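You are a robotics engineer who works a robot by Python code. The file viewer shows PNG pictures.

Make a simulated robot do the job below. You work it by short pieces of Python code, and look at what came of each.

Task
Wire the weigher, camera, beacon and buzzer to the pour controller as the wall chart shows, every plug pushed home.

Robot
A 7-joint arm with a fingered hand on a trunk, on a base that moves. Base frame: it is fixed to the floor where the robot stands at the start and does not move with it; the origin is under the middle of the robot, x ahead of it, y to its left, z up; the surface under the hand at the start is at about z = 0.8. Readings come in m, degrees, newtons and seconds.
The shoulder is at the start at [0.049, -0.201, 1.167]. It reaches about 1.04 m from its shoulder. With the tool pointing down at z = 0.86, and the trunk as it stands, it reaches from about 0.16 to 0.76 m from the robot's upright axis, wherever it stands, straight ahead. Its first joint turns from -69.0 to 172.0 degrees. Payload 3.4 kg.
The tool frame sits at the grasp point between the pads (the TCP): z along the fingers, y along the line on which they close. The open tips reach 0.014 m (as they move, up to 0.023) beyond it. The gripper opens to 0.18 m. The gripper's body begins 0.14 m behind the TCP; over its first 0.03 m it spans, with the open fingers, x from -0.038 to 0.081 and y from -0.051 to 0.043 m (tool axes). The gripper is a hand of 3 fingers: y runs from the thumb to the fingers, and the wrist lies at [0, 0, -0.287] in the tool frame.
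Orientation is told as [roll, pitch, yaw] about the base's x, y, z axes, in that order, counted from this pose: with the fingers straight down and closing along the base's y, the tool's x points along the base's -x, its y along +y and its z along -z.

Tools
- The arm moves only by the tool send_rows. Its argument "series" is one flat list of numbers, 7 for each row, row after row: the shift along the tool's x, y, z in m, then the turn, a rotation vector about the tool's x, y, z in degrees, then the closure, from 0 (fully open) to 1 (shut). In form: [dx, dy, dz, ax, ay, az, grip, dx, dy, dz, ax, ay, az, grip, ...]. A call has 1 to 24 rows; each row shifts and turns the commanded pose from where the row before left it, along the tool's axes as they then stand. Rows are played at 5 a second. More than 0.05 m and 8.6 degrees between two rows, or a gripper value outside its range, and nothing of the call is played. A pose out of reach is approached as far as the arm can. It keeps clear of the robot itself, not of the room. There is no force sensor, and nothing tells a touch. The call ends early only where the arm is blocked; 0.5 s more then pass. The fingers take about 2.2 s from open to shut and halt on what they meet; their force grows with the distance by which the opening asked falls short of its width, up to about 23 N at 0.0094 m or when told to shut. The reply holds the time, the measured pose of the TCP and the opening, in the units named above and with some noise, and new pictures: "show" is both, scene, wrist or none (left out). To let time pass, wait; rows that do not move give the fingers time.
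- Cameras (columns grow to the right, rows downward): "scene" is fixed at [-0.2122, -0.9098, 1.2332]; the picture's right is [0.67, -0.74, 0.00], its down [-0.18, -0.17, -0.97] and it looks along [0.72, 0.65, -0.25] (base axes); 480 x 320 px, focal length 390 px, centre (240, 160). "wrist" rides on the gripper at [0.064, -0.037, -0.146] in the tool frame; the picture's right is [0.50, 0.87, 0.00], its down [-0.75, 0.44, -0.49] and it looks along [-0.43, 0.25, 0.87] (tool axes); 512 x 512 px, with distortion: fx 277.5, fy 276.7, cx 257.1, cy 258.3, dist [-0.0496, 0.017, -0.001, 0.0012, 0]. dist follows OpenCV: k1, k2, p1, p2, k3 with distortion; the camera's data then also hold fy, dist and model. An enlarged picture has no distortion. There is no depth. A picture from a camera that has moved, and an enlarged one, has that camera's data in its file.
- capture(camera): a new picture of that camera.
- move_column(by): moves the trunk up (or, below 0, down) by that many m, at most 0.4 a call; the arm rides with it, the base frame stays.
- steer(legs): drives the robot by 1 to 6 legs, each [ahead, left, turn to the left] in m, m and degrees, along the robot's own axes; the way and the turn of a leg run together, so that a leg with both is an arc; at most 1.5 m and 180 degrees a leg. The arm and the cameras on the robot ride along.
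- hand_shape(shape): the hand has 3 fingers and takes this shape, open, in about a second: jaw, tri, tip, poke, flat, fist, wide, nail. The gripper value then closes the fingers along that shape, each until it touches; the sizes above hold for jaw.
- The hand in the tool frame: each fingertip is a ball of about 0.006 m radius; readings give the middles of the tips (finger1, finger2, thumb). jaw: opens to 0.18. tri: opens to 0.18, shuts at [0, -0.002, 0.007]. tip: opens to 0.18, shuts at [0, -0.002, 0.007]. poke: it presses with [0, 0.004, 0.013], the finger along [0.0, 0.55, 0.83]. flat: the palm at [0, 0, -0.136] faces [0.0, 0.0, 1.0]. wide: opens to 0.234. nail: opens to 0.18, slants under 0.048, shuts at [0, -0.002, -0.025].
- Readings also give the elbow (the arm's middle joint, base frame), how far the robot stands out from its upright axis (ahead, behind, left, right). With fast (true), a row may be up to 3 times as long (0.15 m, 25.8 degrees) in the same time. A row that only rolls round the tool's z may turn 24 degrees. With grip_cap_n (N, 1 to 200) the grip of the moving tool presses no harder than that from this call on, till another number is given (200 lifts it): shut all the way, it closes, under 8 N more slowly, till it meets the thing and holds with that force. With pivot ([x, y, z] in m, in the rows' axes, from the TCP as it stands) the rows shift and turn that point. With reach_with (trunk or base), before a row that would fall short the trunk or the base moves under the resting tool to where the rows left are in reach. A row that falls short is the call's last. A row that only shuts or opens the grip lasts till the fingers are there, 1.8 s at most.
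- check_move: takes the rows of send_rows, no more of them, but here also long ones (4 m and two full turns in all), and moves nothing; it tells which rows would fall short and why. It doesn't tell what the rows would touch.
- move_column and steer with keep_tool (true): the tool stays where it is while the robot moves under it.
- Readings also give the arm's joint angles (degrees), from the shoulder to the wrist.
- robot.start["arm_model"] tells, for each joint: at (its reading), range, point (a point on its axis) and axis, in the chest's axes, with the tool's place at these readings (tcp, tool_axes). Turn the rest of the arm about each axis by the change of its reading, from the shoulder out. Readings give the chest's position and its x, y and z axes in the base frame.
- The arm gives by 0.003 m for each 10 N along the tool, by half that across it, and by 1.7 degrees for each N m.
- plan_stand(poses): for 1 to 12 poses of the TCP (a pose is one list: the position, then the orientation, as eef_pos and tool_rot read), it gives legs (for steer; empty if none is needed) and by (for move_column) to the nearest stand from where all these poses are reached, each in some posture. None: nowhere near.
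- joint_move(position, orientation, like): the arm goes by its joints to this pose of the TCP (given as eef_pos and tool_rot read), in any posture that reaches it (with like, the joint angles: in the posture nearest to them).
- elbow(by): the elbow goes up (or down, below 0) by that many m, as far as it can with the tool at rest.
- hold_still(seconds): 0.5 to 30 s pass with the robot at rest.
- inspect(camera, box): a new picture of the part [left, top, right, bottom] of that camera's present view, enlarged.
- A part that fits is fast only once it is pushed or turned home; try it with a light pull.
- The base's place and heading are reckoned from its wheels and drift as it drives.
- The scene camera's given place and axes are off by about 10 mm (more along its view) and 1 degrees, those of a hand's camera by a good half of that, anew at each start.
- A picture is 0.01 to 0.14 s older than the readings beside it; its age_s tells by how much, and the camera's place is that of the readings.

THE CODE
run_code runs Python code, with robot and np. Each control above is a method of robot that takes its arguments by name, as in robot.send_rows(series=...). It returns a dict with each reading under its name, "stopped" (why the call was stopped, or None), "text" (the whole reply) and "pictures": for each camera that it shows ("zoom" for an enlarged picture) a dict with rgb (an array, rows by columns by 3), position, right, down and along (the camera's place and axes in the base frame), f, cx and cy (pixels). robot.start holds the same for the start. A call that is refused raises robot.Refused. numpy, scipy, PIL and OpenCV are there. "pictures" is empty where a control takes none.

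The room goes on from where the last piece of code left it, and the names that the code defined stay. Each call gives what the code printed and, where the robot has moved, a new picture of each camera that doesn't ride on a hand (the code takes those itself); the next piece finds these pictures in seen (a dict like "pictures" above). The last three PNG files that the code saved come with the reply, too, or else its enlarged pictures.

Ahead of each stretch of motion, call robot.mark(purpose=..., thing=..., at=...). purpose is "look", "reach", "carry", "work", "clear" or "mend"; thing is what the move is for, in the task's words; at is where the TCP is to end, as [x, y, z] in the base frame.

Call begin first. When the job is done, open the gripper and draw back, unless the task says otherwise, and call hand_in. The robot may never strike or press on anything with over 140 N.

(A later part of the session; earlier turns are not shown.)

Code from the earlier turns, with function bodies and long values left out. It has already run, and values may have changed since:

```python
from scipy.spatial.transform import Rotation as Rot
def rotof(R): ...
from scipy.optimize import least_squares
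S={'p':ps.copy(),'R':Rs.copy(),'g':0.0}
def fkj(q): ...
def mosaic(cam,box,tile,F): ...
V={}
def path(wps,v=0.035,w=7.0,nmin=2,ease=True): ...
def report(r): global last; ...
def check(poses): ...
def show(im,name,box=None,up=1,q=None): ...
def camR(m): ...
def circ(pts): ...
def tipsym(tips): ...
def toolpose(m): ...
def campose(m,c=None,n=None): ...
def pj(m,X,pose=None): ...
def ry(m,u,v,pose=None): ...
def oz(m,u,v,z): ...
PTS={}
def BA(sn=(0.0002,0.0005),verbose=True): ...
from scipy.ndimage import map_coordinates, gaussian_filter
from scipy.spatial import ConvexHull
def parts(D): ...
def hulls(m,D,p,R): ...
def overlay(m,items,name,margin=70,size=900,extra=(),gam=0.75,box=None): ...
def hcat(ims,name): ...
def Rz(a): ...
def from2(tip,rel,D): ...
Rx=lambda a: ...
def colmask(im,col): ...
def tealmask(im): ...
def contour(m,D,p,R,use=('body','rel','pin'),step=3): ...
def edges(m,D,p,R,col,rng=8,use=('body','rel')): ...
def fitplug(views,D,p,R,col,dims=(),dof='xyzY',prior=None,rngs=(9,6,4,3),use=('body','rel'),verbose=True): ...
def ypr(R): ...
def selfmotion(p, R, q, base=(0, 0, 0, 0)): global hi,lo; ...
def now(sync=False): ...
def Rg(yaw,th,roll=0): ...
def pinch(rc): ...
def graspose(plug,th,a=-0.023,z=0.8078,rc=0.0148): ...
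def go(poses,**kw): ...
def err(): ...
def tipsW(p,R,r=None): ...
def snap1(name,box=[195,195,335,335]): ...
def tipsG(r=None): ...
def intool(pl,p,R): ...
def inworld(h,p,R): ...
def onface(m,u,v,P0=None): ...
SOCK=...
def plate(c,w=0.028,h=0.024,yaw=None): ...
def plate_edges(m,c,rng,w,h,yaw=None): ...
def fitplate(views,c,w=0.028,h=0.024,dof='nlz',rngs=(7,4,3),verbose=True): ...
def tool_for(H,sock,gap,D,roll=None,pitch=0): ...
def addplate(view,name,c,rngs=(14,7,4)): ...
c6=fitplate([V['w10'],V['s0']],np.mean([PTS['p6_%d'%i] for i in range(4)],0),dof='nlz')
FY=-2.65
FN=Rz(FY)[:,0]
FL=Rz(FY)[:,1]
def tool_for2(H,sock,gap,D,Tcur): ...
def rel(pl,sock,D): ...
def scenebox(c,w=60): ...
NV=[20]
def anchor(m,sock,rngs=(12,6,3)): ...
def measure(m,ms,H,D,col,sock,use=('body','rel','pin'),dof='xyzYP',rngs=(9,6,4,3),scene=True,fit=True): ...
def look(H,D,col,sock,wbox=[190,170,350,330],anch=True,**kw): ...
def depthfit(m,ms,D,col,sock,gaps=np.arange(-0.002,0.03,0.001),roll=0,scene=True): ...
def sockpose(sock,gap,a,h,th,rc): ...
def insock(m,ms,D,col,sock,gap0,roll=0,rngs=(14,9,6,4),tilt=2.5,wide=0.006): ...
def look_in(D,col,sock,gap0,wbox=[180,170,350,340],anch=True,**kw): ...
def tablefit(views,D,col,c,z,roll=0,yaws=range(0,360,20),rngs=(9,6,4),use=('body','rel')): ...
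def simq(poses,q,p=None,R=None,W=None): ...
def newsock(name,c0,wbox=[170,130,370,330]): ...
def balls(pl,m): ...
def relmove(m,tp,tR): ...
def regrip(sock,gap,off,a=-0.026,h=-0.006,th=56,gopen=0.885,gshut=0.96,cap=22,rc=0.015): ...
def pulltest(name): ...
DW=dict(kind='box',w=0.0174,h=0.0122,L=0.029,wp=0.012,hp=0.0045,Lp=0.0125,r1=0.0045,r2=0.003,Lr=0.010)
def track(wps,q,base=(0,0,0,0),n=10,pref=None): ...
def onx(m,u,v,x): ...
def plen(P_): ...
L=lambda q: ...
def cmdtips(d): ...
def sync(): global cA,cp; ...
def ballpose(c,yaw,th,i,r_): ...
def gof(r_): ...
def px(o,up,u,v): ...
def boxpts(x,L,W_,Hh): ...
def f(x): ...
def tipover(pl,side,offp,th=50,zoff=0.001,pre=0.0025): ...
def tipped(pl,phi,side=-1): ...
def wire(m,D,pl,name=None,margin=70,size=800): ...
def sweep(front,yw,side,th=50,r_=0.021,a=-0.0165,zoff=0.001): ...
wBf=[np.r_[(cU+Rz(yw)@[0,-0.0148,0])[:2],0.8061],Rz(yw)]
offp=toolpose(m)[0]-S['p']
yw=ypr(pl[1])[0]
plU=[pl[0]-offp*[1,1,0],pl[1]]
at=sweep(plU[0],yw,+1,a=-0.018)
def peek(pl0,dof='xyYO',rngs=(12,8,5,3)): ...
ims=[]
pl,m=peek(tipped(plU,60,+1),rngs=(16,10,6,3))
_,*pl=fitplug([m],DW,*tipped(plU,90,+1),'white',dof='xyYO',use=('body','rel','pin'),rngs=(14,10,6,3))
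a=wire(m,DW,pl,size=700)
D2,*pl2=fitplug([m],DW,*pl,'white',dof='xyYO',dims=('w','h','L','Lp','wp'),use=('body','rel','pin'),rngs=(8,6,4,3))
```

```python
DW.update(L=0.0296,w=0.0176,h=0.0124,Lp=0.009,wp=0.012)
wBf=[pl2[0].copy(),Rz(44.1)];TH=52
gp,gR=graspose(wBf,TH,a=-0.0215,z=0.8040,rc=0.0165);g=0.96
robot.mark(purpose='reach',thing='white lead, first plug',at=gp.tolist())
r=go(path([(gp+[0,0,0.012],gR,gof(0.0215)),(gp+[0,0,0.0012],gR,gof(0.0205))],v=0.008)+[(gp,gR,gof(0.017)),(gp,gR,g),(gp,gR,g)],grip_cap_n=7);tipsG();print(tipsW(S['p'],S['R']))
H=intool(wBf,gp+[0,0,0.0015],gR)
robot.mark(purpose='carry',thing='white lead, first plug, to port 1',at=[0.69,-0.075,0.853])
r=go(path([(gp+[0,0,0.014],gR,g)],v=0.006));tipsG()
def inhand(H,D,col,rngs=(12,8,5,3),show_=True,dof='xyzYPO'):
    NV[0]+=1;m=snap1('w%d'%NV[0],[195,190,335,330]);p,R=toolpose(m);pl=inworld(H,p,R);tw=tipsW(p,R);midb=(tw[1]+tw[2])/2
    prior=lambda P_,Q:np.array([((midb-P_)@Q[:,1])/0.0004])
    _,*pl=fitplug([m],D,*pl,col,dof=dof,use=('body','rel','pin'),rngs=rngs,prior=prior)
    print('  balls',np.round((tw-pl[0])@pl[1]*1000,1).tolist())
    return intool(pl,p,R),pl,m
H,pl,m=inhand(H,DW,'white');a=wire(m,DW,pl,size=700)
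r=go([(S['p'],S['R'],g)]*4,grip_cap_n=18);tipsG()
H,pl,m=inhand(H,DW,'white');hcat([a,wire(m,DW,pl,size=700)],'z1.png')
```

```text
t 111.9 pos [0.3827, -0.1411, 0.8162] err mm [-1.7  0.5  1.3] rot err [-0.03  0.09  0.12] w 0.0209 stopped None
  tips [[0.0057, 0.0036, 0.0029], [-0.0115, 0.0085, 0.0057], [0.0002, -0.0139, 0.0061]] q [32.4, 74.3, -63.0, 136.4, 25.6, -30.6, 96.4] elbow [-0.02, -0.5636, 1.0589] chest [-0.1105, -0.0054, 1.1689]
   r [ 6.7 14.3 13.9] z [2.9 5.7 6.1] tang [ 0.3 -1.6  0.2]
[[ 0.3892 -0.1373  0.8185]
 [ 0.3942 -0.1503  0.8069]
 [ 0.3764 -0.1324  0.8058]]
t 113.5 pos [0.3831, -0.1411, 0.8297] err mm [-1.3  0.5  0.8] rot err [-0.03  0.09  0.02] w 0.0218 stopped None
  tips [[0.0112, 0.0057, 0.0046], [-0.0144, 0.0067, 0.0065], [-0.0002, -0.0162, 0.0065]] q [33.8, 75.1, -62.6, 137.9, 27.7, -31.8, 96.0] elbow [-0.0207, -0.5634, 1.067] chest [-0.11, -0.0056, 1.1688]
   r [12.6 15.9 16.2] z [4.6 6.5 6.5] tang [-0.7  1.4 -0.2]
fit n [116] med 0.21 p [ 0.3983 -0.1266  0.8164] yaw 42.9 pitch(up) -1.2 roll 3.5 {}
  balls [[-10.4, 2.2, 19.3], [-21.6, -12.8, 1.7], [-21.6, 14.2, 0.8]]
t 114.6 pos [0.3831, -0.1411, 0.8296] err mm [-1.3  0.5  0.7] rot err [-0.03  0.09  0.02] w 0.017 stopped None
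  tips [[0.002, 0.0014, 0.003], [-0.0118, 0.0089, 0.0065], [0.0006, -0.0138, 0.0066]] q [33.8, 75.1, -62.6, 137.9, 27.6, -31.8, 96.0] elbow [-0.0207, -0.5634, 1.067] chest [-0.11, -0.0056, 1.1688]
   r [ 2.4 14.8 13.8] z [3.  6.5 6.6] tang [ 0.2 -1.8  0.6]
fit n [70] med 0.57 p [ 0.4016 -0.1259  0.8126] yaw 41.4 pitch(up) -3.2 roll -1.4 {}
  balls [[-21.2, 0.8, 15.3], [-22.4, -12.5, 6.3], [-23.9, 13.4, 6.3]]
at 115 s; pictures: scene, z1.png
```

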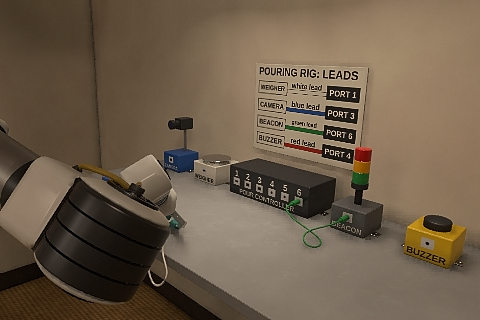

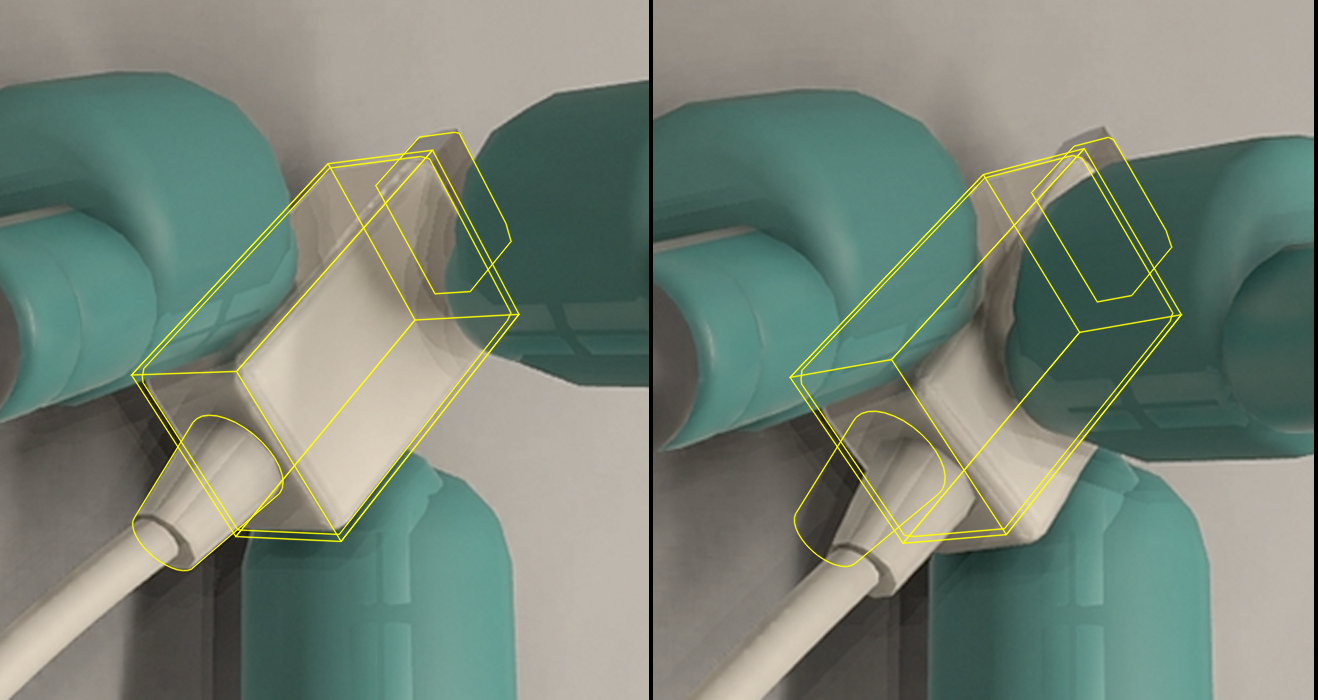

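```python
def multifit(views,D,col,pl,starts,prior=None,piv=-0.0215,rngs=(10,7,4,3),dof='xyzYPO'):
    res=[]
    for dy,dp,dr in starts:
        Q=pl[1]@Rot.from_euler('ZYX',[dy,-dp,dr],degrees=True).as_matrix();c=pl[0]+pl[1][:,0]*piv
        try: _,p_,R_=fitplug(views,D,c-Q[:,0]*piv,Q,col,dof=dof,use=('body','rel','pin'),rngs=rngs,prior=prior,verbose=False)
        except Exception: continue
        n=sum(sum(e[6] for e in edges(v,D,p_,R_,col,1.3,('body','rel','pin'))) for v in views);res.append((n,p_,R_))
    res.sort(key=lambda t:-t[0])
    for n,p_,R_ in res[:4]: print('  n %.0f'%n,p_,np.round(ypr(R_),1))
    return [res[0][1],res[0][2]]
p,R=toolpose(m);tw=tipsW(p,R);midb=(tw[1]+tw[2])/2
prior=lambda P_,Q:np.array([((midb-P_)@Q[:,1])/0.0004])
pl0=[midb+Rz(43)@[0.0215,0,-0.001],Rz(43)]
pl=multifit([m],DW,'white',pl0,[(a_,b_,c_) for a_ in(0,6) for b_ in(-5,-12,-20) for c_ in(-10,0,10)],prior)
print(np.round((tw-pl[0])@pl[1]*1000,1).tolist());wire(m,DW,pl,'z1.png')
```

```text
n 72 [ 0.3984 -0.1262  0.816 ] [45.9 -6.3 -1. ]
  n 70 [ 0.3987 -0.1262  0.8156] [46.1 -6.1 -0.4]
  n 70 [ 0.3988 -0.1262  0.8156] [46.1 -6.1 -0.3]
  n 69 [ 0.3986 -0.1262  0.8158] [46.  -6.2 -0.4]
[[-19.1, 0.6, 11.0], [-20.8, -12.5, 1.9], [-20.3, 13.3, 1.9]]
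z1.png origin 64 59 up 2.083
at 115 s; pictures: z1.png
```

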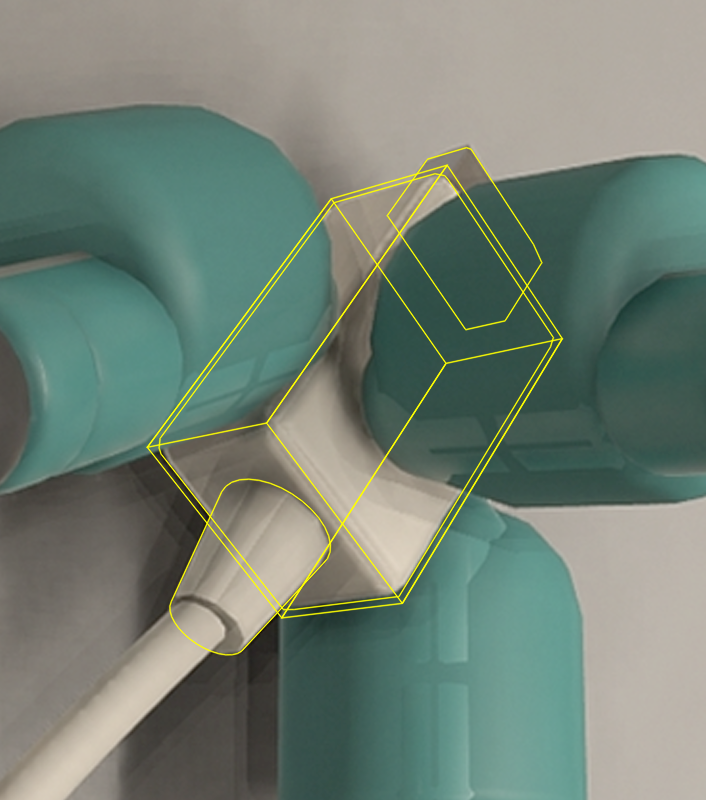

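```python
H=intool(pl,p,R)
# port places: scene rays on the controller's face through port 6 and port 2
c2=np.mean([PTS[n] for n in('p2a','p2b','p2c','p2d')],0);print(c2,c6,np.degrees(np.arctan2(-(c2-c6)[0],(c2-c6)[1])))
for n,i in(('p1',1),('p3',3),('p4',4)):
    SOCK[n]=fitplate([V['s0']],c6+(c2-c6)*(6-i)/4,dof='lz')
c1=SOCK['p1']
tp,tR=tool_for2(H,c1,0.014,DW,S['R']);print(tp,rotof(tR),np.degrees(np.arccos(-tR[2,2])))
ps_=path([(S['p']+[0.03,0.005,0.035],S['R'],g),([0.55,-0.095,0.885],Rg(12,55),g),(tp,tR,g)],v=0.025,w=5)
sq=simq(ps_+[(tp+FN*0.03,tR,g)],last['joint angles'])
for q,pts in sq[::3]+sq[-1:]: print(np.round(q),np.round(pts[3],3))
print(len(ps_),check(ps_))
```

```text
[ 0.7171 -0.1266  0.8437] [ 0.707  -0.3273  0.8437] -2.880715056838985
plate n [50] med 0.21 [ 0.7196 -0.0764  0.8436] off plane 0.27 size 28.00 24.00
plate n [56] med 0.17 [ 0.7145 -0.1769  0.8437] off plane -0.13 size 28.00 24.00
plate n [57] med 0.16 [ 0.712  -0.2271  0.8437] off plane -0.33 size 28.00 24.00
[ 0.6738 -0.0733  0.8542] [  37.4709   48.2742 -137.8581] 58.11370282510875
[ 36.  75. -63. 138.  30. -33.  95.] [-0.017 -0.571  1.062]
[ 44.  70. -62. 136.  38. -40.  93.] [ 0.018 -0.557  1.049]
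[ 45.  55. -60. 131.  22. -58. 109.] [ 0.072 -0.505  0.986]
[ 48.  39. -61. 121.   9. -73. 120.] [ 0.131 -0.424  0.94 ]
[ 51.  28. -62. 105.   2. -74. 125.] [ 0.167 -0.361  0.928]
[ 53.  21. -63.  92.  -2. -71. 129.] [ 0.187 -0.318  0.927]
[ 55.  19. -63.  85.  -0. -67. 128.] [ 0.2   -0.306  0.937]
16 every row is in reach
at 115 s; pictures: scene
```

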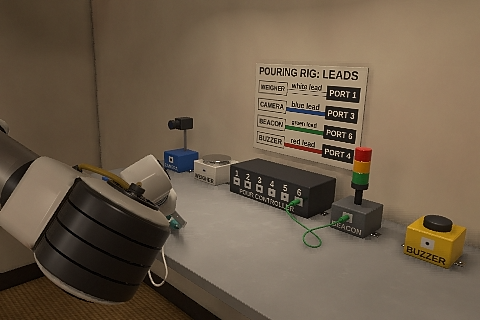

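```python
r=go(ps_);tipsG()
def lookbox(H,D,col,sock,starts=((0,0,0),),wbox=[185,150,355,320],scene=True,rngs=(10,7,4,3),arng=(25,12,6,3)):
    NV[0]+=1;m=snap1('w%d'%NV[0],wbox);anchor(m,sock,arng);p,R=toolpose(m);print('view',NV[0],'anchored-cmd',np.round((p-S['p'])*1000,2))
    pl=inworld(H,p,R);ms=mosaic('scene',scenebox(pl[0]),60,2340.);V['s%d'%NV[0]]=ms;print('predicted:',end=' ');rel(pl,sock,D)
    tw=tipsW(p,R);midb=(tw[1]+tw[2])/2;prior=lambda P_,Q:np.array([((midb-P_)@Q[:,1])/0.0006])
    pl=multifit([m,ms] if scene else [m],D,col,pl,starts,prior,rngs=rngs);print('   fitted:',end=' ');rel(pl,sock,D);print('  balls',np.round((tw-pl[0])@pl[1]*1000,1).tolist())
    hcat([wire2(m,D,pl,sock,40),wire2(ms,D,pl,sock,25)],'z1.png');return intool(pl,p,R),pl,m,ms
def wire2(m,D,pl,sock,margin):
    L,w,h=D['L'],D['w']/2,D['h']/2;E=[[[0,sy*w,sz*h],[-L,sy*w,sz*h]] for sy in(-1,1) for sz in(-1,1)]+[[[x,w,h],[x,-w,h],[x,-w,-h],[x,w,-h]] for x in(0,-L)]
    return overlay(m,[(D,*pl)],None,margin,780,extra=[np.array(e)@pl[1].T+pl[0] for e in E]+[plate(sock)])
H,pl,m,ms=lookbox(H,DW,'white',c1,[(0,0,0),(0,-5,0),(0,5,0),(4,0,0),(-4,0,0)])
```

```text
t 118.4 pos [0.6728, -0.0727, 0.8564] err mm [-1.   0.6  2.2] rot err [ 0.02 -0.15 -0.04] w 0.0169 stopped None
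  tips [[0.002, 0.0014, 0.003], [-0.0129, 0.0073, 0.0072], [0.0003, -0.0147, 0.0051]] q [52.5, 21.7, -62.9, 92.5, -2.1, -70.9, 129.0] elbow [0.1875, -0.3168, 0.9283] chest [-0.1082, -0.0025, 1.1706]
   r [ 2.4 14.8 14.7] z [3.  7.2 5.1] tang [0.2 0.1 0.3]
anchor shift mm [ 1.31  1.84 -1.32] edges [30  0 20 30] med 0.03
view 51 anchored-cmd [-0.24  1.95  0.34]
predicted: tip in -14.3 left 2.0 up 0.4 | body gap 23.3 | dyaw 0.1 pitch 0.2 roll 0.2
  n 76 [ 0.696  -0.0733  0.8435] [-4.6 -0.7  2.9]
  n 76 [ 0.696  -0.0733  0.8435] [-4.6 -0.7  2.9]
  n 65 [ 0.6959 -0.0731  0.8437] [-3.1 -1.   3.3]
  n 63 [ 0.6959 -0.0731  0.8437] [-3.  -0.9  3.4]
   fitted: tip in -14.7 left 1.7 up -0.2 | body gap 23.7 | dyaw -2.0 pitch -0.7 roll 2.9
  balls [[-18.9, 0.5, 11.2], [-20.3, -12.4, 0.8], [-22.0, 13.3, 1.6]]
at 118 s; pictures: scene, z1.png
```

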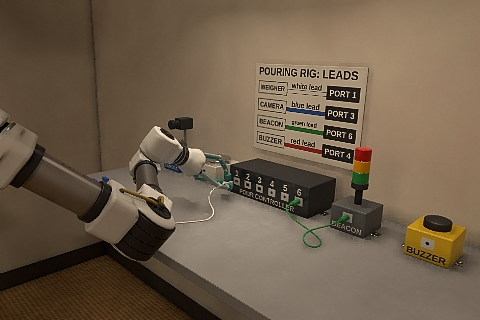

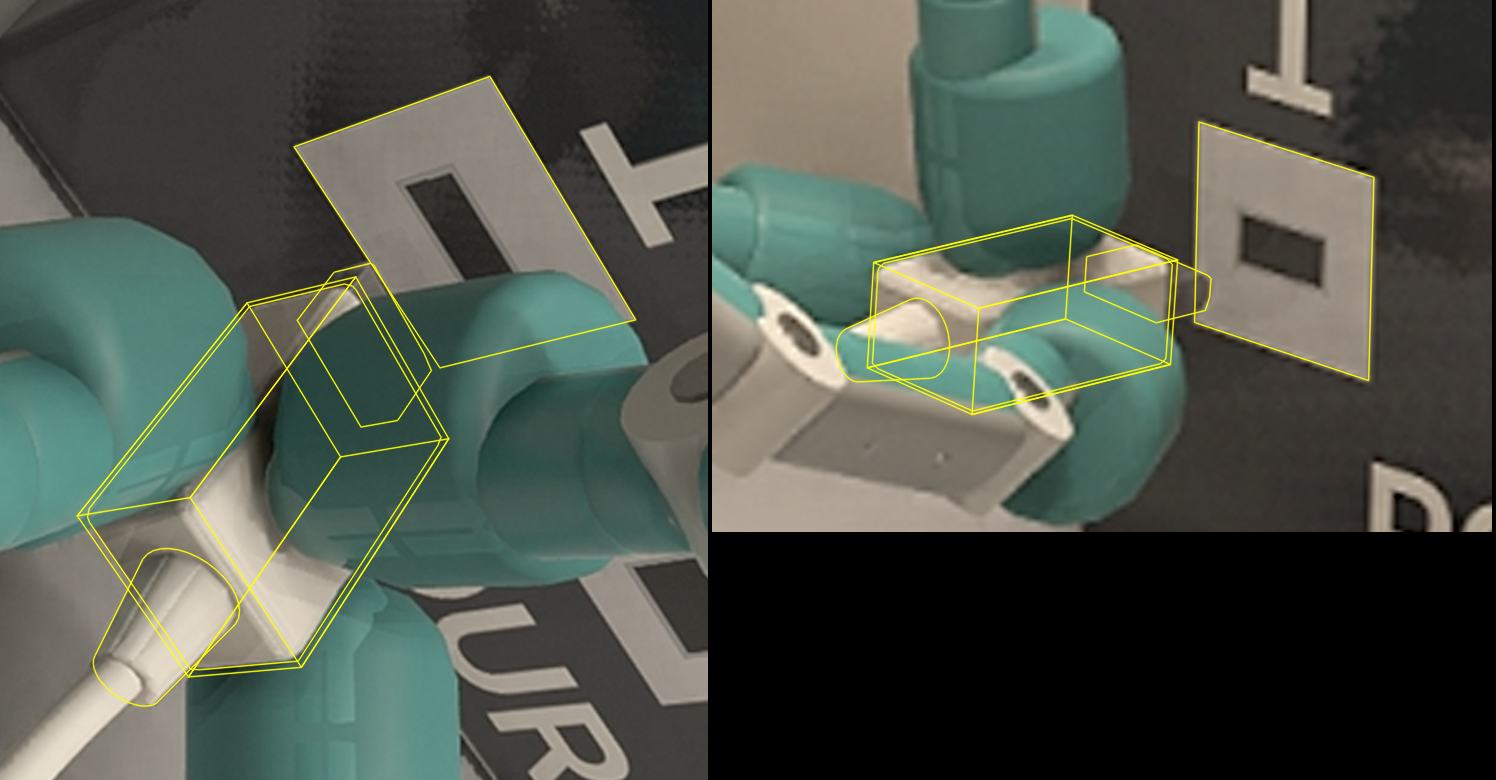

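```python
def hires(m,box=[215,205,300,305],F=1660.):
    z=mosaic('wrist',box,85,F);z['position']=m['position'];return z
mz=hires(m,[215,195,300,305])
def gam(im,g=0.6,lo_=0,hi_=230): return np.clip(255*(np.clip((im-lo_)/(hi_-lo_),0,1))**g,0,255).astype(np.uint8)
show(gam(mz['rgb'].astype(float),0.7),'z1.png',up=2);print(mz['rgb'].shape)
c=pj(ms,pl[0]).astype(int);print(c);show(gam(ms['rgb'].astype(float),0.7),'z2.png',[c[0]-90,c[1]-50,c[0]+70,c[1]+50],up=7)
```

```text
(662, 511, 3)
[180 122]
at 118 s; pictures: z1.png, z2.png
```

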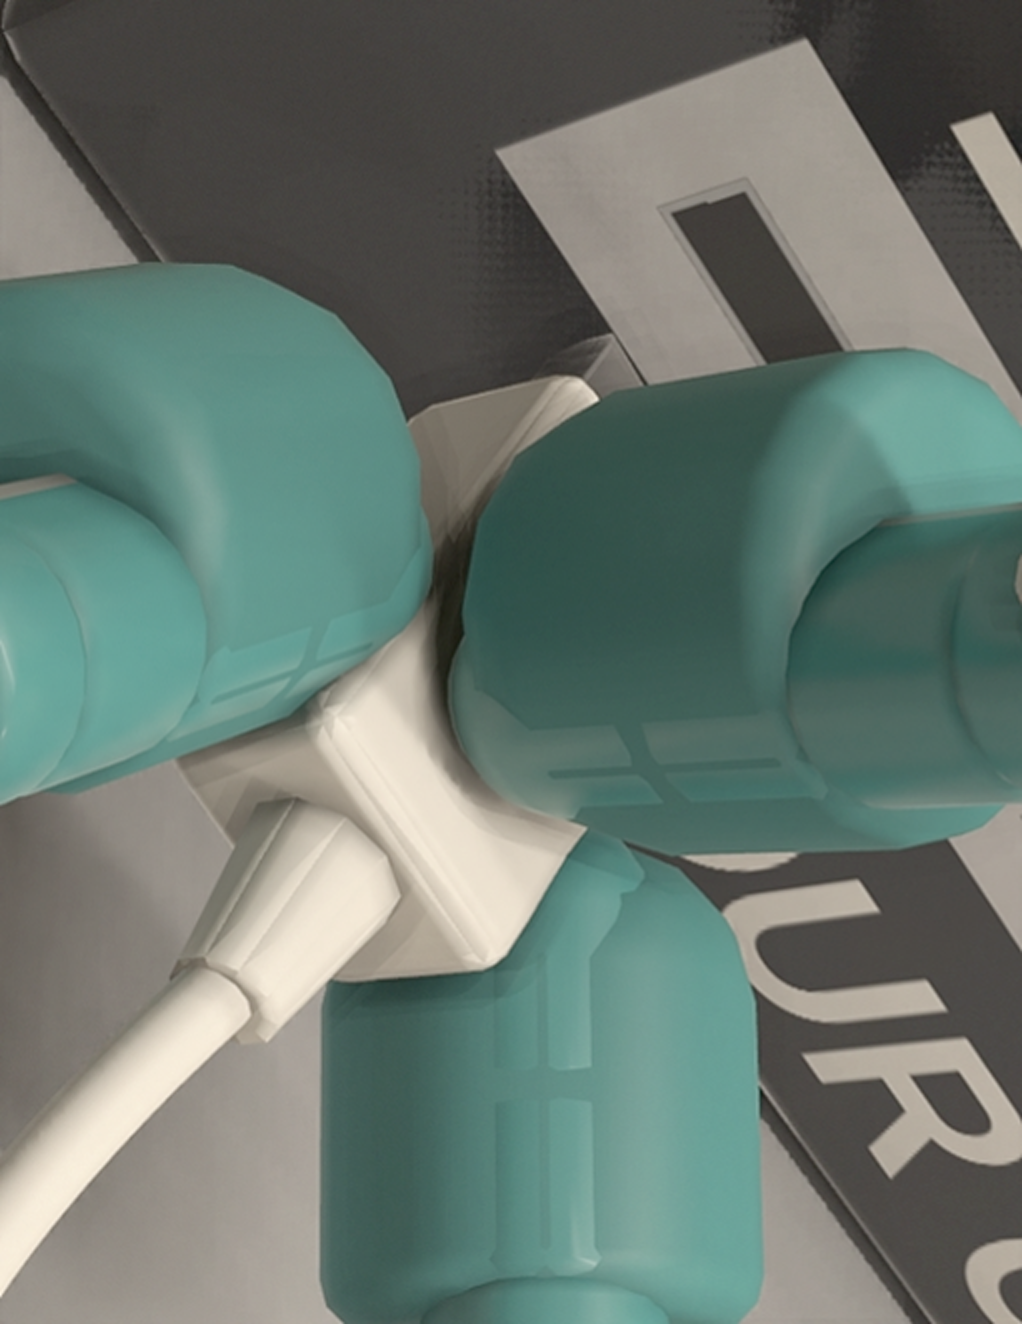

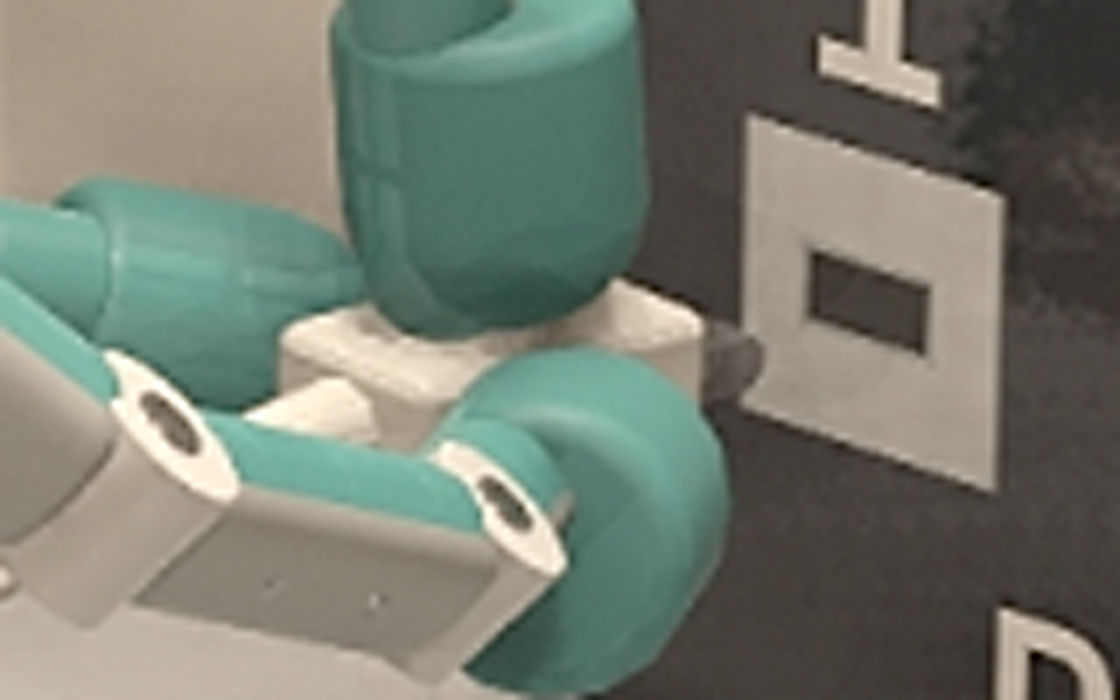

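```python
SPH=np.array([[np.cos(a)*np.cos(b),np.sin(a)*np.cos(b),np.sin(b)] for a in np.radians(np.arange(0,360,30)) for b in np.radians([-60,-30,0,30,60])]+[[0,0,1],[0,0,-1]])
def rbody(D):
    r_=D.get('rho',0.0012);c=np.array([[x,sy*(D['w']/2-r_),sz*(D['h']/2-r_)] for x in(-r_,-D['L']+r_) for sy in(-1,1) for sz in(-1,1)])
    return (c[:,None]+r_*SPH[None]).reshape(-1,3)
def ridge(D,n):
    e=D.get('rho',0.0012)*0.29;w,h=D['w']/2,D['h']/2;L=D['L']
    return np.array({'reartop':[[-L+e,w,h-e],[-L+e,-w,h-e]],'lefttop':[[0,w-e,h-e],[-L,w-e,h-e]],'righttop':[[0,-w+e,h-e],[-L,-w+e,h-e]],'rearleft':[[-L+e,w-e,h],[-L+e,w-e,-h]],'rearright':[[-L+e,-w+e,h],[-L+e,-w+e,-h]]}[n])
def handfit(obs,D,pl,dims=(),prior=None):
    def un(x):
        D2=dict(D)
        for k_,d in zip(dims,x[6:]): D2[k_]=D.get(k_,0.0012)+d
        return D2,pl[0]+x[:3],pl[1]@Rot.from_rotvec(x[3:6]*30).as_matrix()
    def f(x):
        D2,p_,R_=un(x);res=[]
        for v,kind,pts,sg in obs:
            pts=np.array(pts,float)
            if kind in('body','pin'):
                h=ConvexHull(pj(v,(rbody(D2) if kind=='body' else parts(D2)['pin'])@R_.T+p_));res+=list((pts@h.equations[:,:2].T+h.equations[:,2]).max(1)/sg)
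            else:
                a,b=pj(v,ridge(D2,kind)@R_.T+p_);n=np.array([(b-a)[1],-(b-a)[0]]);res+=list((pts-a)@n/np.linalg.norm(n)/sg)
        return np.r_[res,x[6:]/0.0006,prior(p_,R_) if prior else []]
    s=least_squares(f,np.zeros(6+len(dims)),x_scale=0.001,loss='soft_l1');D2,p_,R_=un(s.x);sd=np.sqrt(np.diag(np.linalg.inv(s.jac.T@s.jac)))
    print('res',np.round(s.fun,1).tolist());print('sd mm',np.round(sd[:3]*1000,2),'deg(roll,pitch,yaw)',np.round(np.degrees(sd[3:6]*30),1),{k_:round(D2[k_]*1000,2) for k_ in dims});return D2,[p_,R_]
U=lambda pts,up,o=(0,0):(np.array(pts,float)+0.5)/up-0.5+o
obs=[(mz,'body',U([(440,403),(500,390),(560,376),(597,397),(585,830),(545,892),(505,952),(480,970),(410,975),(345,978),(180,765),(205,803),(228,838)],2),1.0),
(mz,'reartop',U([(335,735),(400,835),(478,950)],2),2.),(mz,'lefttop',U([(565,388),(490,485),(335,700)],2),2.),(mz,'pin',U([(612,336),(640,378),(550,365),(575,347)],2),1.5),
(ms,'body',U([(300,322),(330,312),(360,303),(620,280),(660,295),(695,315),(703,340),(702,385),(279,360),(279,390)],7,(90,72)),0.5),(ms,'pin',U([(735,328),(760,338),(763,365),(750,388),(720,400)],7,(90,72)),0.7)]
_,pl=handfit(obs,DW,pl);rel(pl,c1,DW)
D2,pl2=handfit(obs,DW,pl,dims=('w','h','L','rho','Lp'));rel(pl2,c1,D2)
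hcat([wire2(mz,D2,pl2,c1,40),wire2(ms,D2,pl2,c1,25)],'z1.png')
```

```text
res [-0.5, -1.1, -1.2, -2.3, -0.5, 0.2, 0.3, 0.2, -0.3, -1.7, -1.4, -1.2, -0.9, -1.7, -1.5, -0.7, -1.3, -1.2, 1.2, 1.0, -0.5, -0.5, 0.4, -0.9, -0.0, 0.5, 0.3, 0.9, -0.4, -1.1, -0.6, 0.2, -0.3, -0.0, 0.1, -0.2, -0.7, 0.3]
sd mm [0.1  0.09 0.12] deg(roll,pitch,yaw) [0.7 0.3 0.3] {}
tip in -14.8 left 1.6 up -0.3 | body gap 23.8 | dyaw -2.7 pitch -0.7 roll 2.8
res [0.1, -0.4, -0.4, -0.2, -0.1, 0.4, 0.4, 0.1, -0.3, -1.3, -0.5, -0.1, 0.3, -0.9, -1.0, -0.4, -1.1, -1.2, 0.7, 0.7, -0.7, -0.8, 0.0, -0.3, 0.5, 0.9, 0.7, 1.2, 0.1, -0.0, 0.5, 0.4, -0.0, -0.3, 0.1, 0.5, 0.1, 1.0, 0.2, -0.1, -0.1, 0.6, -0.1]
sd mm [0.21 0.1  0.15] deg(roll,pitch,yaw) [0.6 0.5 0.3] {'w': np.float64(17.73), 'h': np.float64(12.34), 'L': np.float64(29.52), 'rho': np.float64(1.59), 'Lp': np.float64(8.96)}
tip in -15.0 left 1.8 up -0.1 | body gap 23.9 | dyaw -2.2 pitch -0.3 roll 2.8
at 118 s; pictures: z1.png
```

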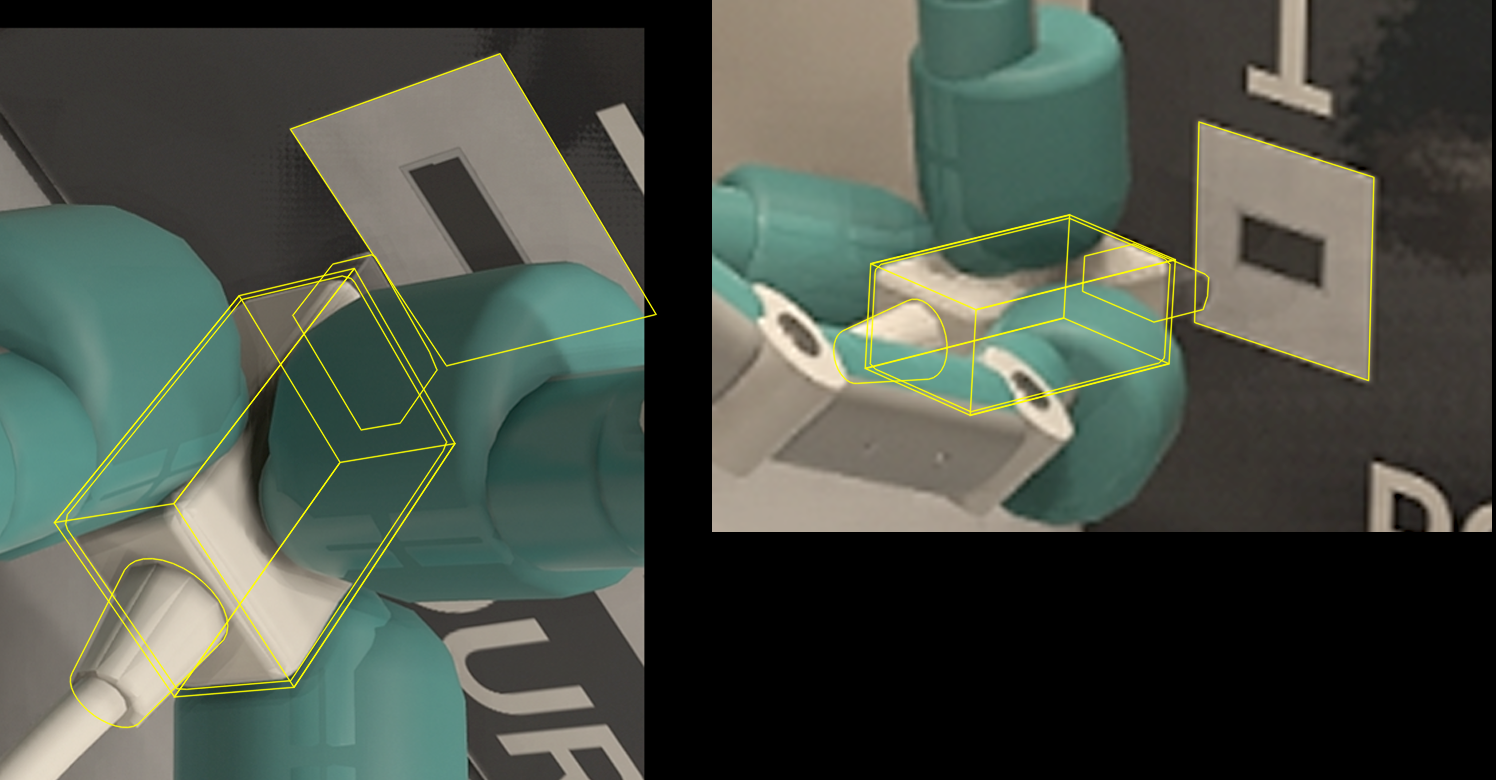

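```python
_parts0=parts
def parts(D):
    P_=_parts0(D)
    if D['kind']=='box':
        r_=D.get('rho',0.0015);sp=np.array([[1,0,0],[0,1,0],[0,0,1],[.707,.707,0],[.707,0,.707],[0,.707,.707],[.577,.577,.577]])
        P_['body']=np.vstack([np.array([-r_ if sx>0 else -D['L']+r_,sy*(D['w']/2-r_),sz*(D['h']/2-r_)])+r_*sp*[sx,sy,sz] for sx in(1,-1) for sy in(1,-1) for sz in(1,-1)])
    return P_
DW.update(w=0.0177,h=0.0124,L=0.0296,rho=0.0015,r1=0.0042,r2=0.0028)
pl=[(pl[0]+pl2[0])/2,pl2[1]];H=intool(pl,*toolpose(m))
tp,tR=relmove(m,*tool_for2(H,c1,0.002,DW,toolpose(m)[1]))
robot.mark(purpose='work',thing='white plug into port 1',at=(tp+FN*0.012).tolist())
r=go(path([(tp,tR,g)],v=0.005,w=2));tipsG()
H,pl,m,ms=lookbox(H,DW,'white',c1,[(0,0,0),(0,-2,0),(0,2,0)],rngs=(6,4,3),arng=(12,6,3))
```

```text
t 119.9 pos [0.6852, -0.0757, 0.8546] err mm [-1.3  0.6  0.4] rot err [ 0.11  0.23 -0.08] w 0.0168 stopped None
  tips [[0.002, 0.0014, 0.003], [-0.0128, 0.0086, 0.0067], [0.0001, -0.013, 0.006]] q [54.7, 22.3, -64.7, 90.4, -0.2, -69.0, 126.7] elbow [0.1942, -0.322, 0.9392] chest [-0.1077, -0.0034, 1.1679]
   r [ 2.4 15.4 13. ] z [3.  6.7 6. ] tang [ 0.2 -1.   0.1]
anchor shift mm [ 0.23  1.02 -0.69] edges [13  0 13 30] med 0.11
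view 52 anchored-cmd [-0.57  2.41 -1.21]
predicted: tip in -2.4 left 0.4 up -1.8 | body gap 11.4 | dyaw -0.1 pitch -0.4 roll 0.1
  n 74 [ 0.7076 -0.075   0.8426] [-2.4 -1.4  1.8]
  n 72 [ 0.7075 -0.075   0.8427] [-2.5 -1.5  2.1]
  n 72 [ 0.7072 -0.0748  0.843 ] [-2.7 -1.7  2.2]
   fitted: tip in -3.0 left 0.8 up -1.2 | body gap 12.0 | dyaw 0.2 pitch -1.4 roll 1.8
  balls [[-18.2, 0.4, 10.4], [-19.6, -13.8, 1.3], [-20.1, 11.4, 0.6]]
at 120 s; pictures: scene, z1.png
```

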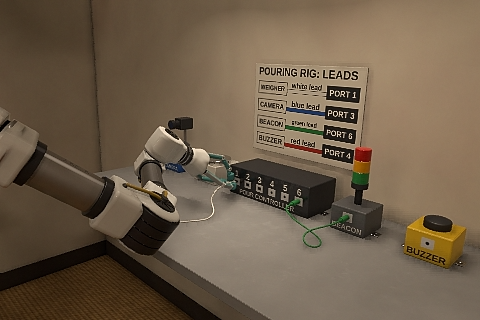

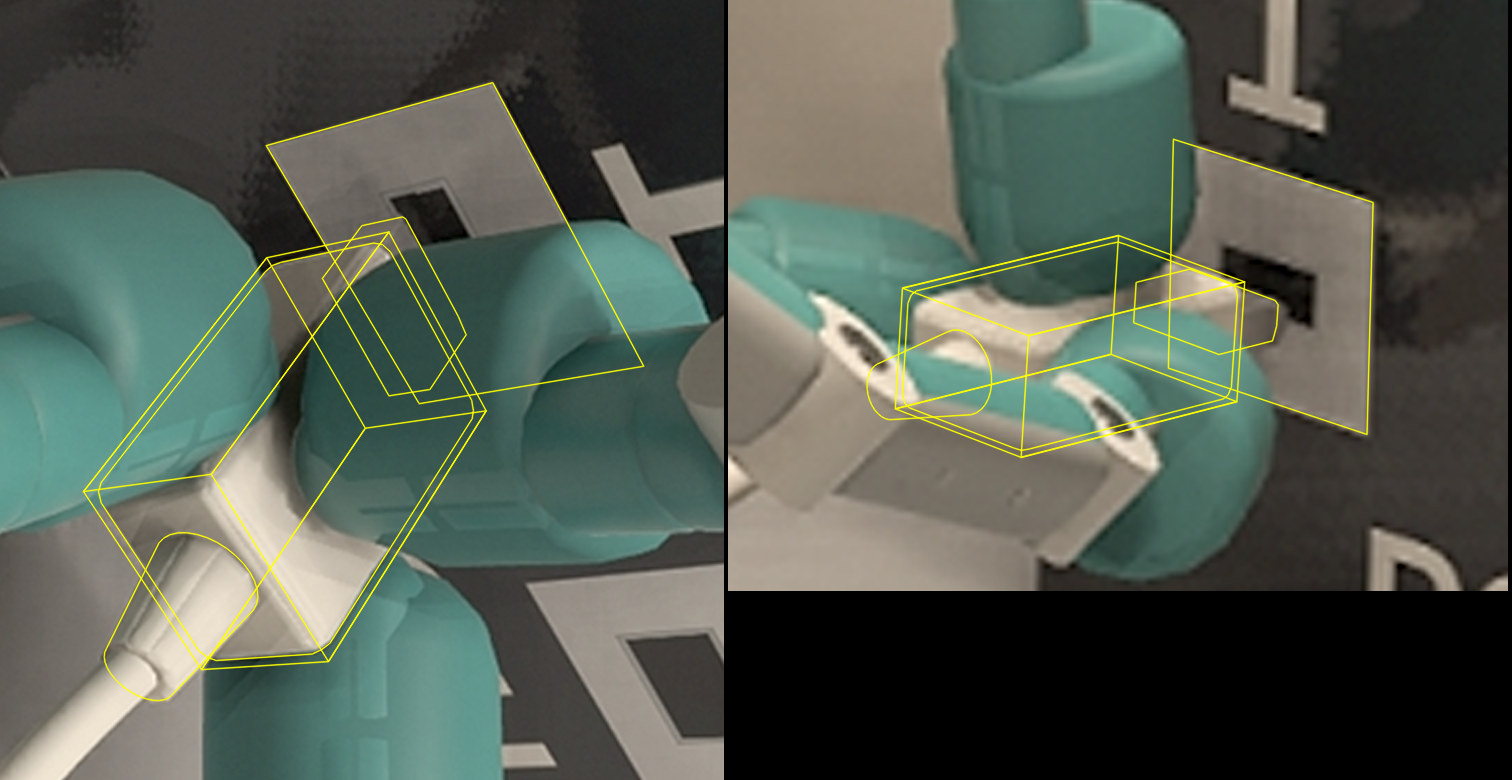

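```python
p0=S['p']+FL*-0.0005+[0,0,0.0015]
r=go([(p0+FN*d,S['R'],g) for d in(0.0005,0.001,0.003,0.0055,0.008)]);tipsG()
H,pl,m,ms=lookbox(H,DW,'white',c1,[(0,0,0),(0,-2,0),(0,2,0)],rngs=(6,4,3),arng=(12,6,3))
```

```text
t 121.5 pos [0.6917, -0.0766, 0.857] err mm [-2.7  0.5  1.3] rot err [ 0.16  0.28 -0.11] w 0.018 stopped None
  tips [[0.0008, 0.0012, 0.002], [-0.0132, 0.0076, 0.0065], [0.0001, -0.013, 0.006]] q [55.2, 21.8, -64.5, 89.1, 0.3, -68.4, 126.1] elbow [0.1998, -0.3171, 0.9404] chest [-0.1086, -0.0038, 1.1696]
   r [ 1.4 15.2 13. ] z [2.  6.5 6. ] tang [0.6 0.  0.1]
anchor shift mm [-0.22  1.67  0.09] edges [10  0  4 30] med 0.17
view 53 anchored-cmd [-3.27  3.12 -0.51]
predicted: tip in 2.2 left 1.0 up 0.9 | body gap 6.8 | dyaw 0.3 pitch -1.5 roll 1.7
  n 68 [ 0.7124 -0.0754  0.8442] [-2.2 -1.   0.2]
  n 65 [ 0.7129 -0.0759  0.8435] [-4.2 -5.2  1. ]
  n 58 [ 0.7131 -0.076   0.8434] [-4.4 -5.5  1.8]
   fitted: tip in 1.8 left 0.7 up 0.4 | body gap 7.2 | dyaw 0.4 pitch -1.0 roll 0.2
  balls [[-19.1, 0.0, 10.6], [-19.8, -12.8, 1.0], [-19.6, 11.7, 1.6]]
at 122 s; pictures: scene, z1.png
```

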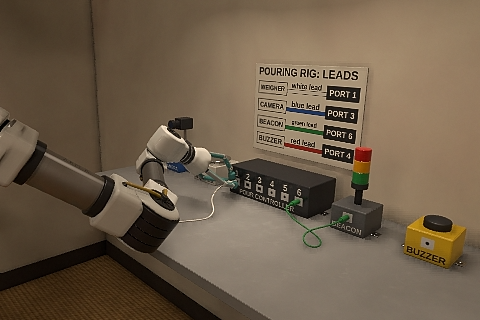

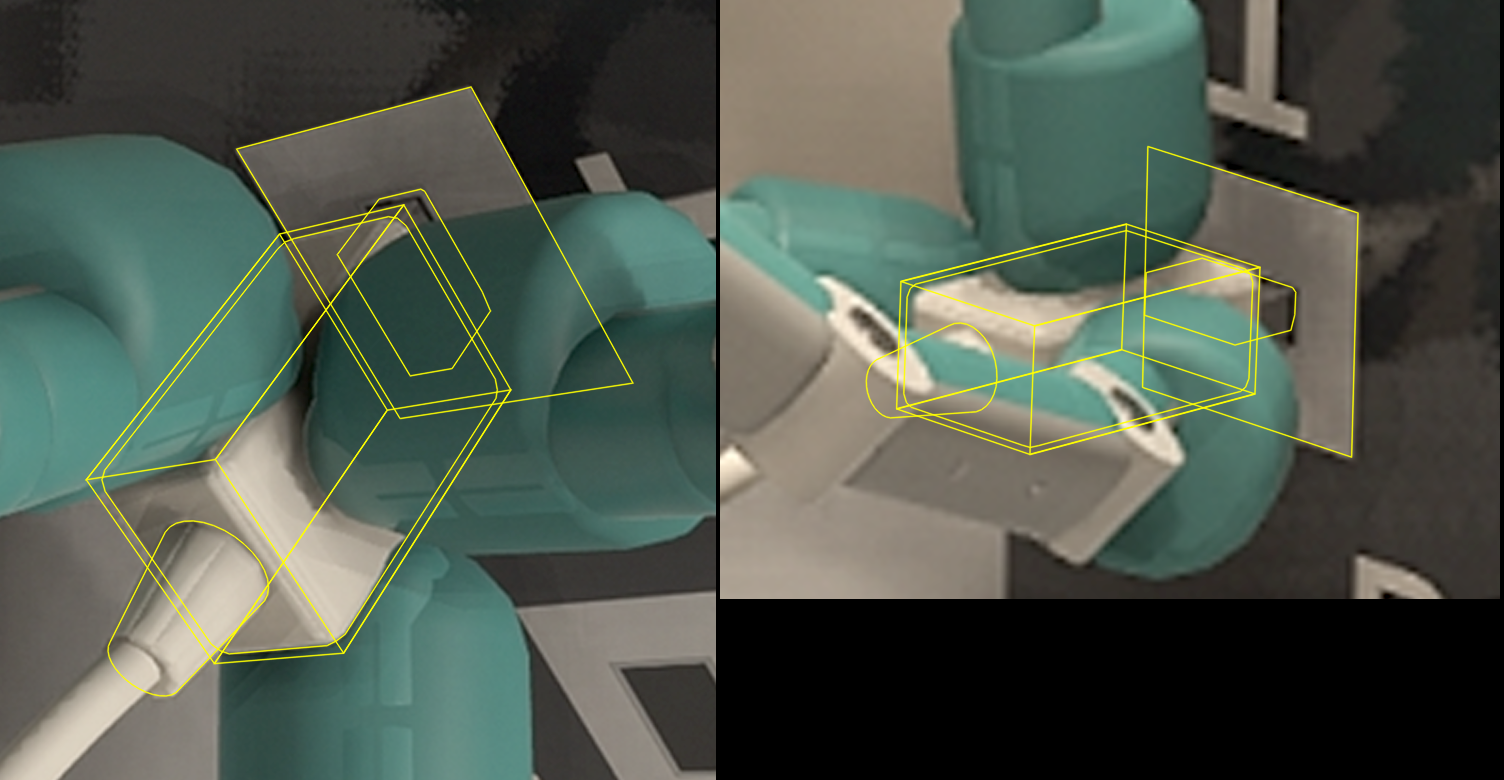

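```python
r=go(path([(S['p']+FN*0.0105+[0,-0.0003,-0.0007],S['R'],g)],v=0.003),grip_cap_n=22);tipsG()
H,pl,m,ms=lookbox(H,DW,'white',c1,[(0,0,0),(0,-3,0),(0,3,0)],rngs=(10,6,4,3),arng=(12,6,3))
```

```text
t 123.4 pos [0.6987, -0.0768, 0.8568] err mm [-6.2  1.1  1.8] rot err [ 0.09  0.35 -0.01] w 0.0189 stopped None
  tips [[0.0017, 0.0, 0.0017], [-0.0132, 0.0076, 0.0065], [0.0001, -0.013, 0.006]] q [55.8, 21.0, -64.3, 87.1, 0.9, -67.4, 125.5] elbow [0.2039, -0.3095, 0.9421] chest [-0.1107, -0.0029, 1.1691]
   r [ 1.7 15.2 13. ] z [1.7 6.5 6. ] tang [-0.8  0.   0.1]
anchor shift mm [0.12 1.57 0.04] edges [ 5  0  0 22] med 0.08
view 54 anchored-cmd [-6.37  3.86  0.72]
predicted: tip in 9.1 left 0.9 up 0.9 | body gap -0.1 | dyaw 0.4 pitch -1.2 roll 0.2
  n 60 [ 0.7201 -0.0767  0.8463] [-4.8  0.   1.7]
  n 51 [ 0.7202 -0.0767  0.8433] [-4.8 -4.7  1.1]
  n 50 [ 0.7189 -0.0756  0.8441] [-1.3 -1.6  0.6]
   fitted: tip in 9.5 left -0.7 up 2.6 | body gap -0.5 | dyaw -2.2 pitch 0.0 roll 1.7
  balls [[-19.5, 2.1, 9.7], [-19.7, -12.5, 0.2], [-20.6, 12.0, 0.2]]
at 123 s; pictures: scene, z1.png
```

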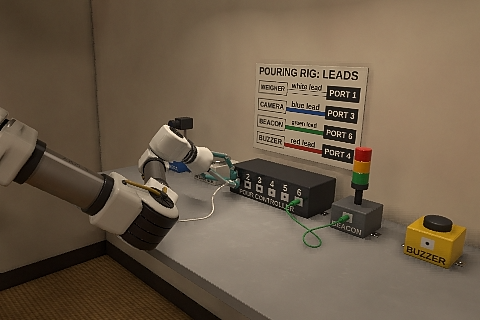

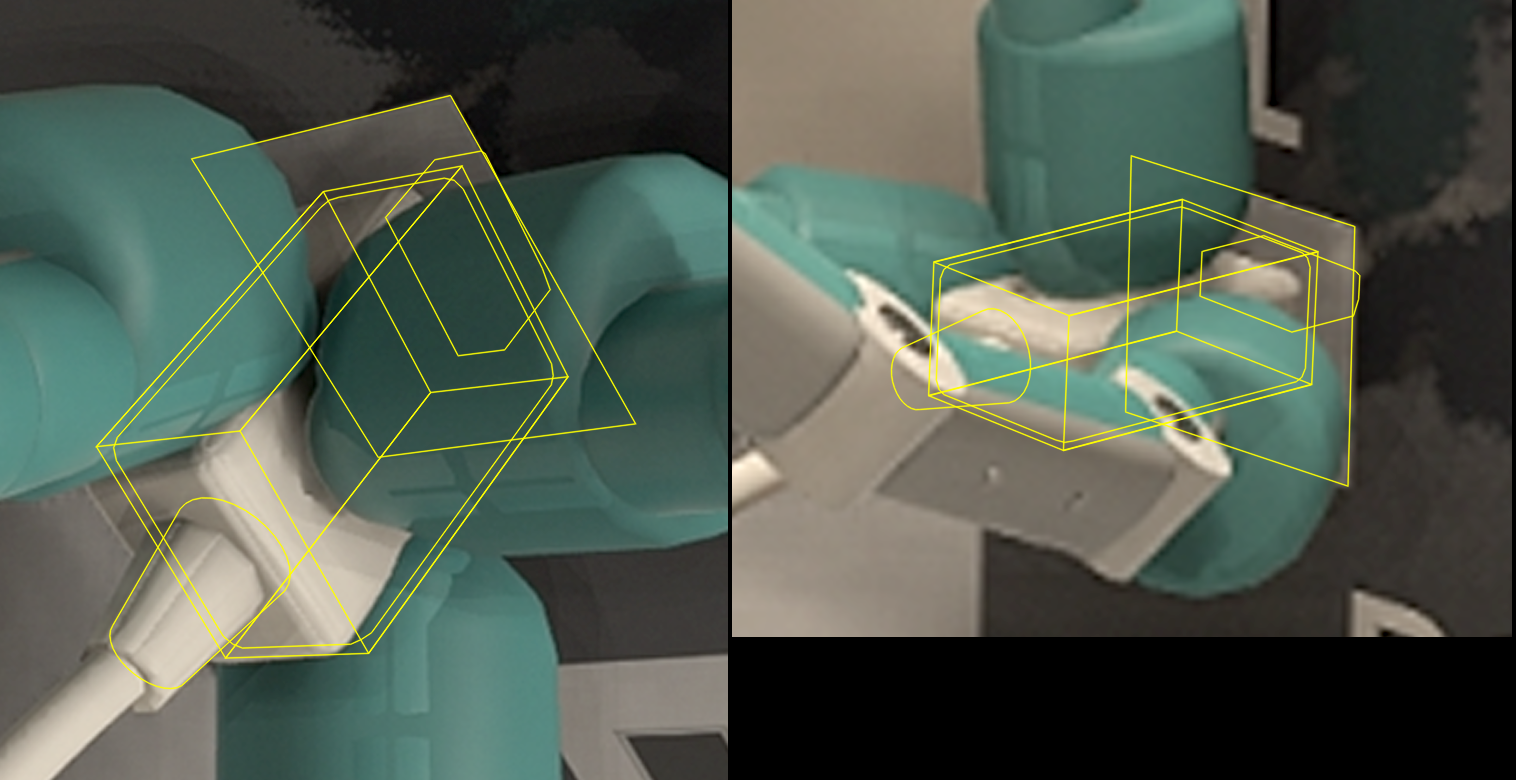

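```python
def depthscan(views,D,col,sock,gaps=np.arange(-0.002,0.008,0.0004)):
    out=[]
    for v in views:
        sc=[]
        G=np.log(gaussian_filter(v['rgb'].astype(np.float32).mean(2),0.8)+10);gy,gx=np.gradient(G)
        for g_ in gaps:
            cs=contour(v,D,sock-FN*g_,Rz(FY),('body',),step=2);q=np.array([c[4] for c in cs]);n=np.array([c[5] for c in cs]);w=np.array([c[6] for c in cs])
            sc.append(np.sum(w*np.minimum(np.abs(map_coordinates(gx,q.T[::-1],order=1)*n[:,0]+map_coordinates(gy,q.T[::-1],order=1)*n[:,1]),0.12)))
        out.append(np.array(sc));print('  best gap %.1f'%(gaps[np.argmax(sc)]*1000),np.round(sc,1).tolist())
    return out
depthscan([m,ms],DW,'white',c1)
hcat([overlay(m,[(DW,c1+FN*0.0008,Rz(FY))],None,30,800,extra=[plate(c1)]),overlay(ms,[(DW,c1+FN*0.0008,Rz(FY))],None,15,800,extra=[plate(c1)])],'z1.png')
```

```text
best gap 0.0 [4.1, 4.2, 4.3, 6.1, 8.3, 10.6, 9.1, 6.1, 5.7, 5.5, 5.4, 5.2, 5.3, 5.5, 5.7, 5.7, 5.6, 5.5, 5.5, 5.6, 5.5, 5.3, 5.2, 5.1, 5.3]
  best gap -0.8 [3.7, 3.7, 3.9, 4.2, 4.1, 4.2, 4.1, 4.0, 3.8, 3.4, 3.4, 3.6, 3.5, 3.5, 3.5, 3.6, 3.5, 3.4, 3.5, 3.5, 3.5, 3.4, 3.4, 3.3, 3.2]
at 123 s; pictures: z1.png
```

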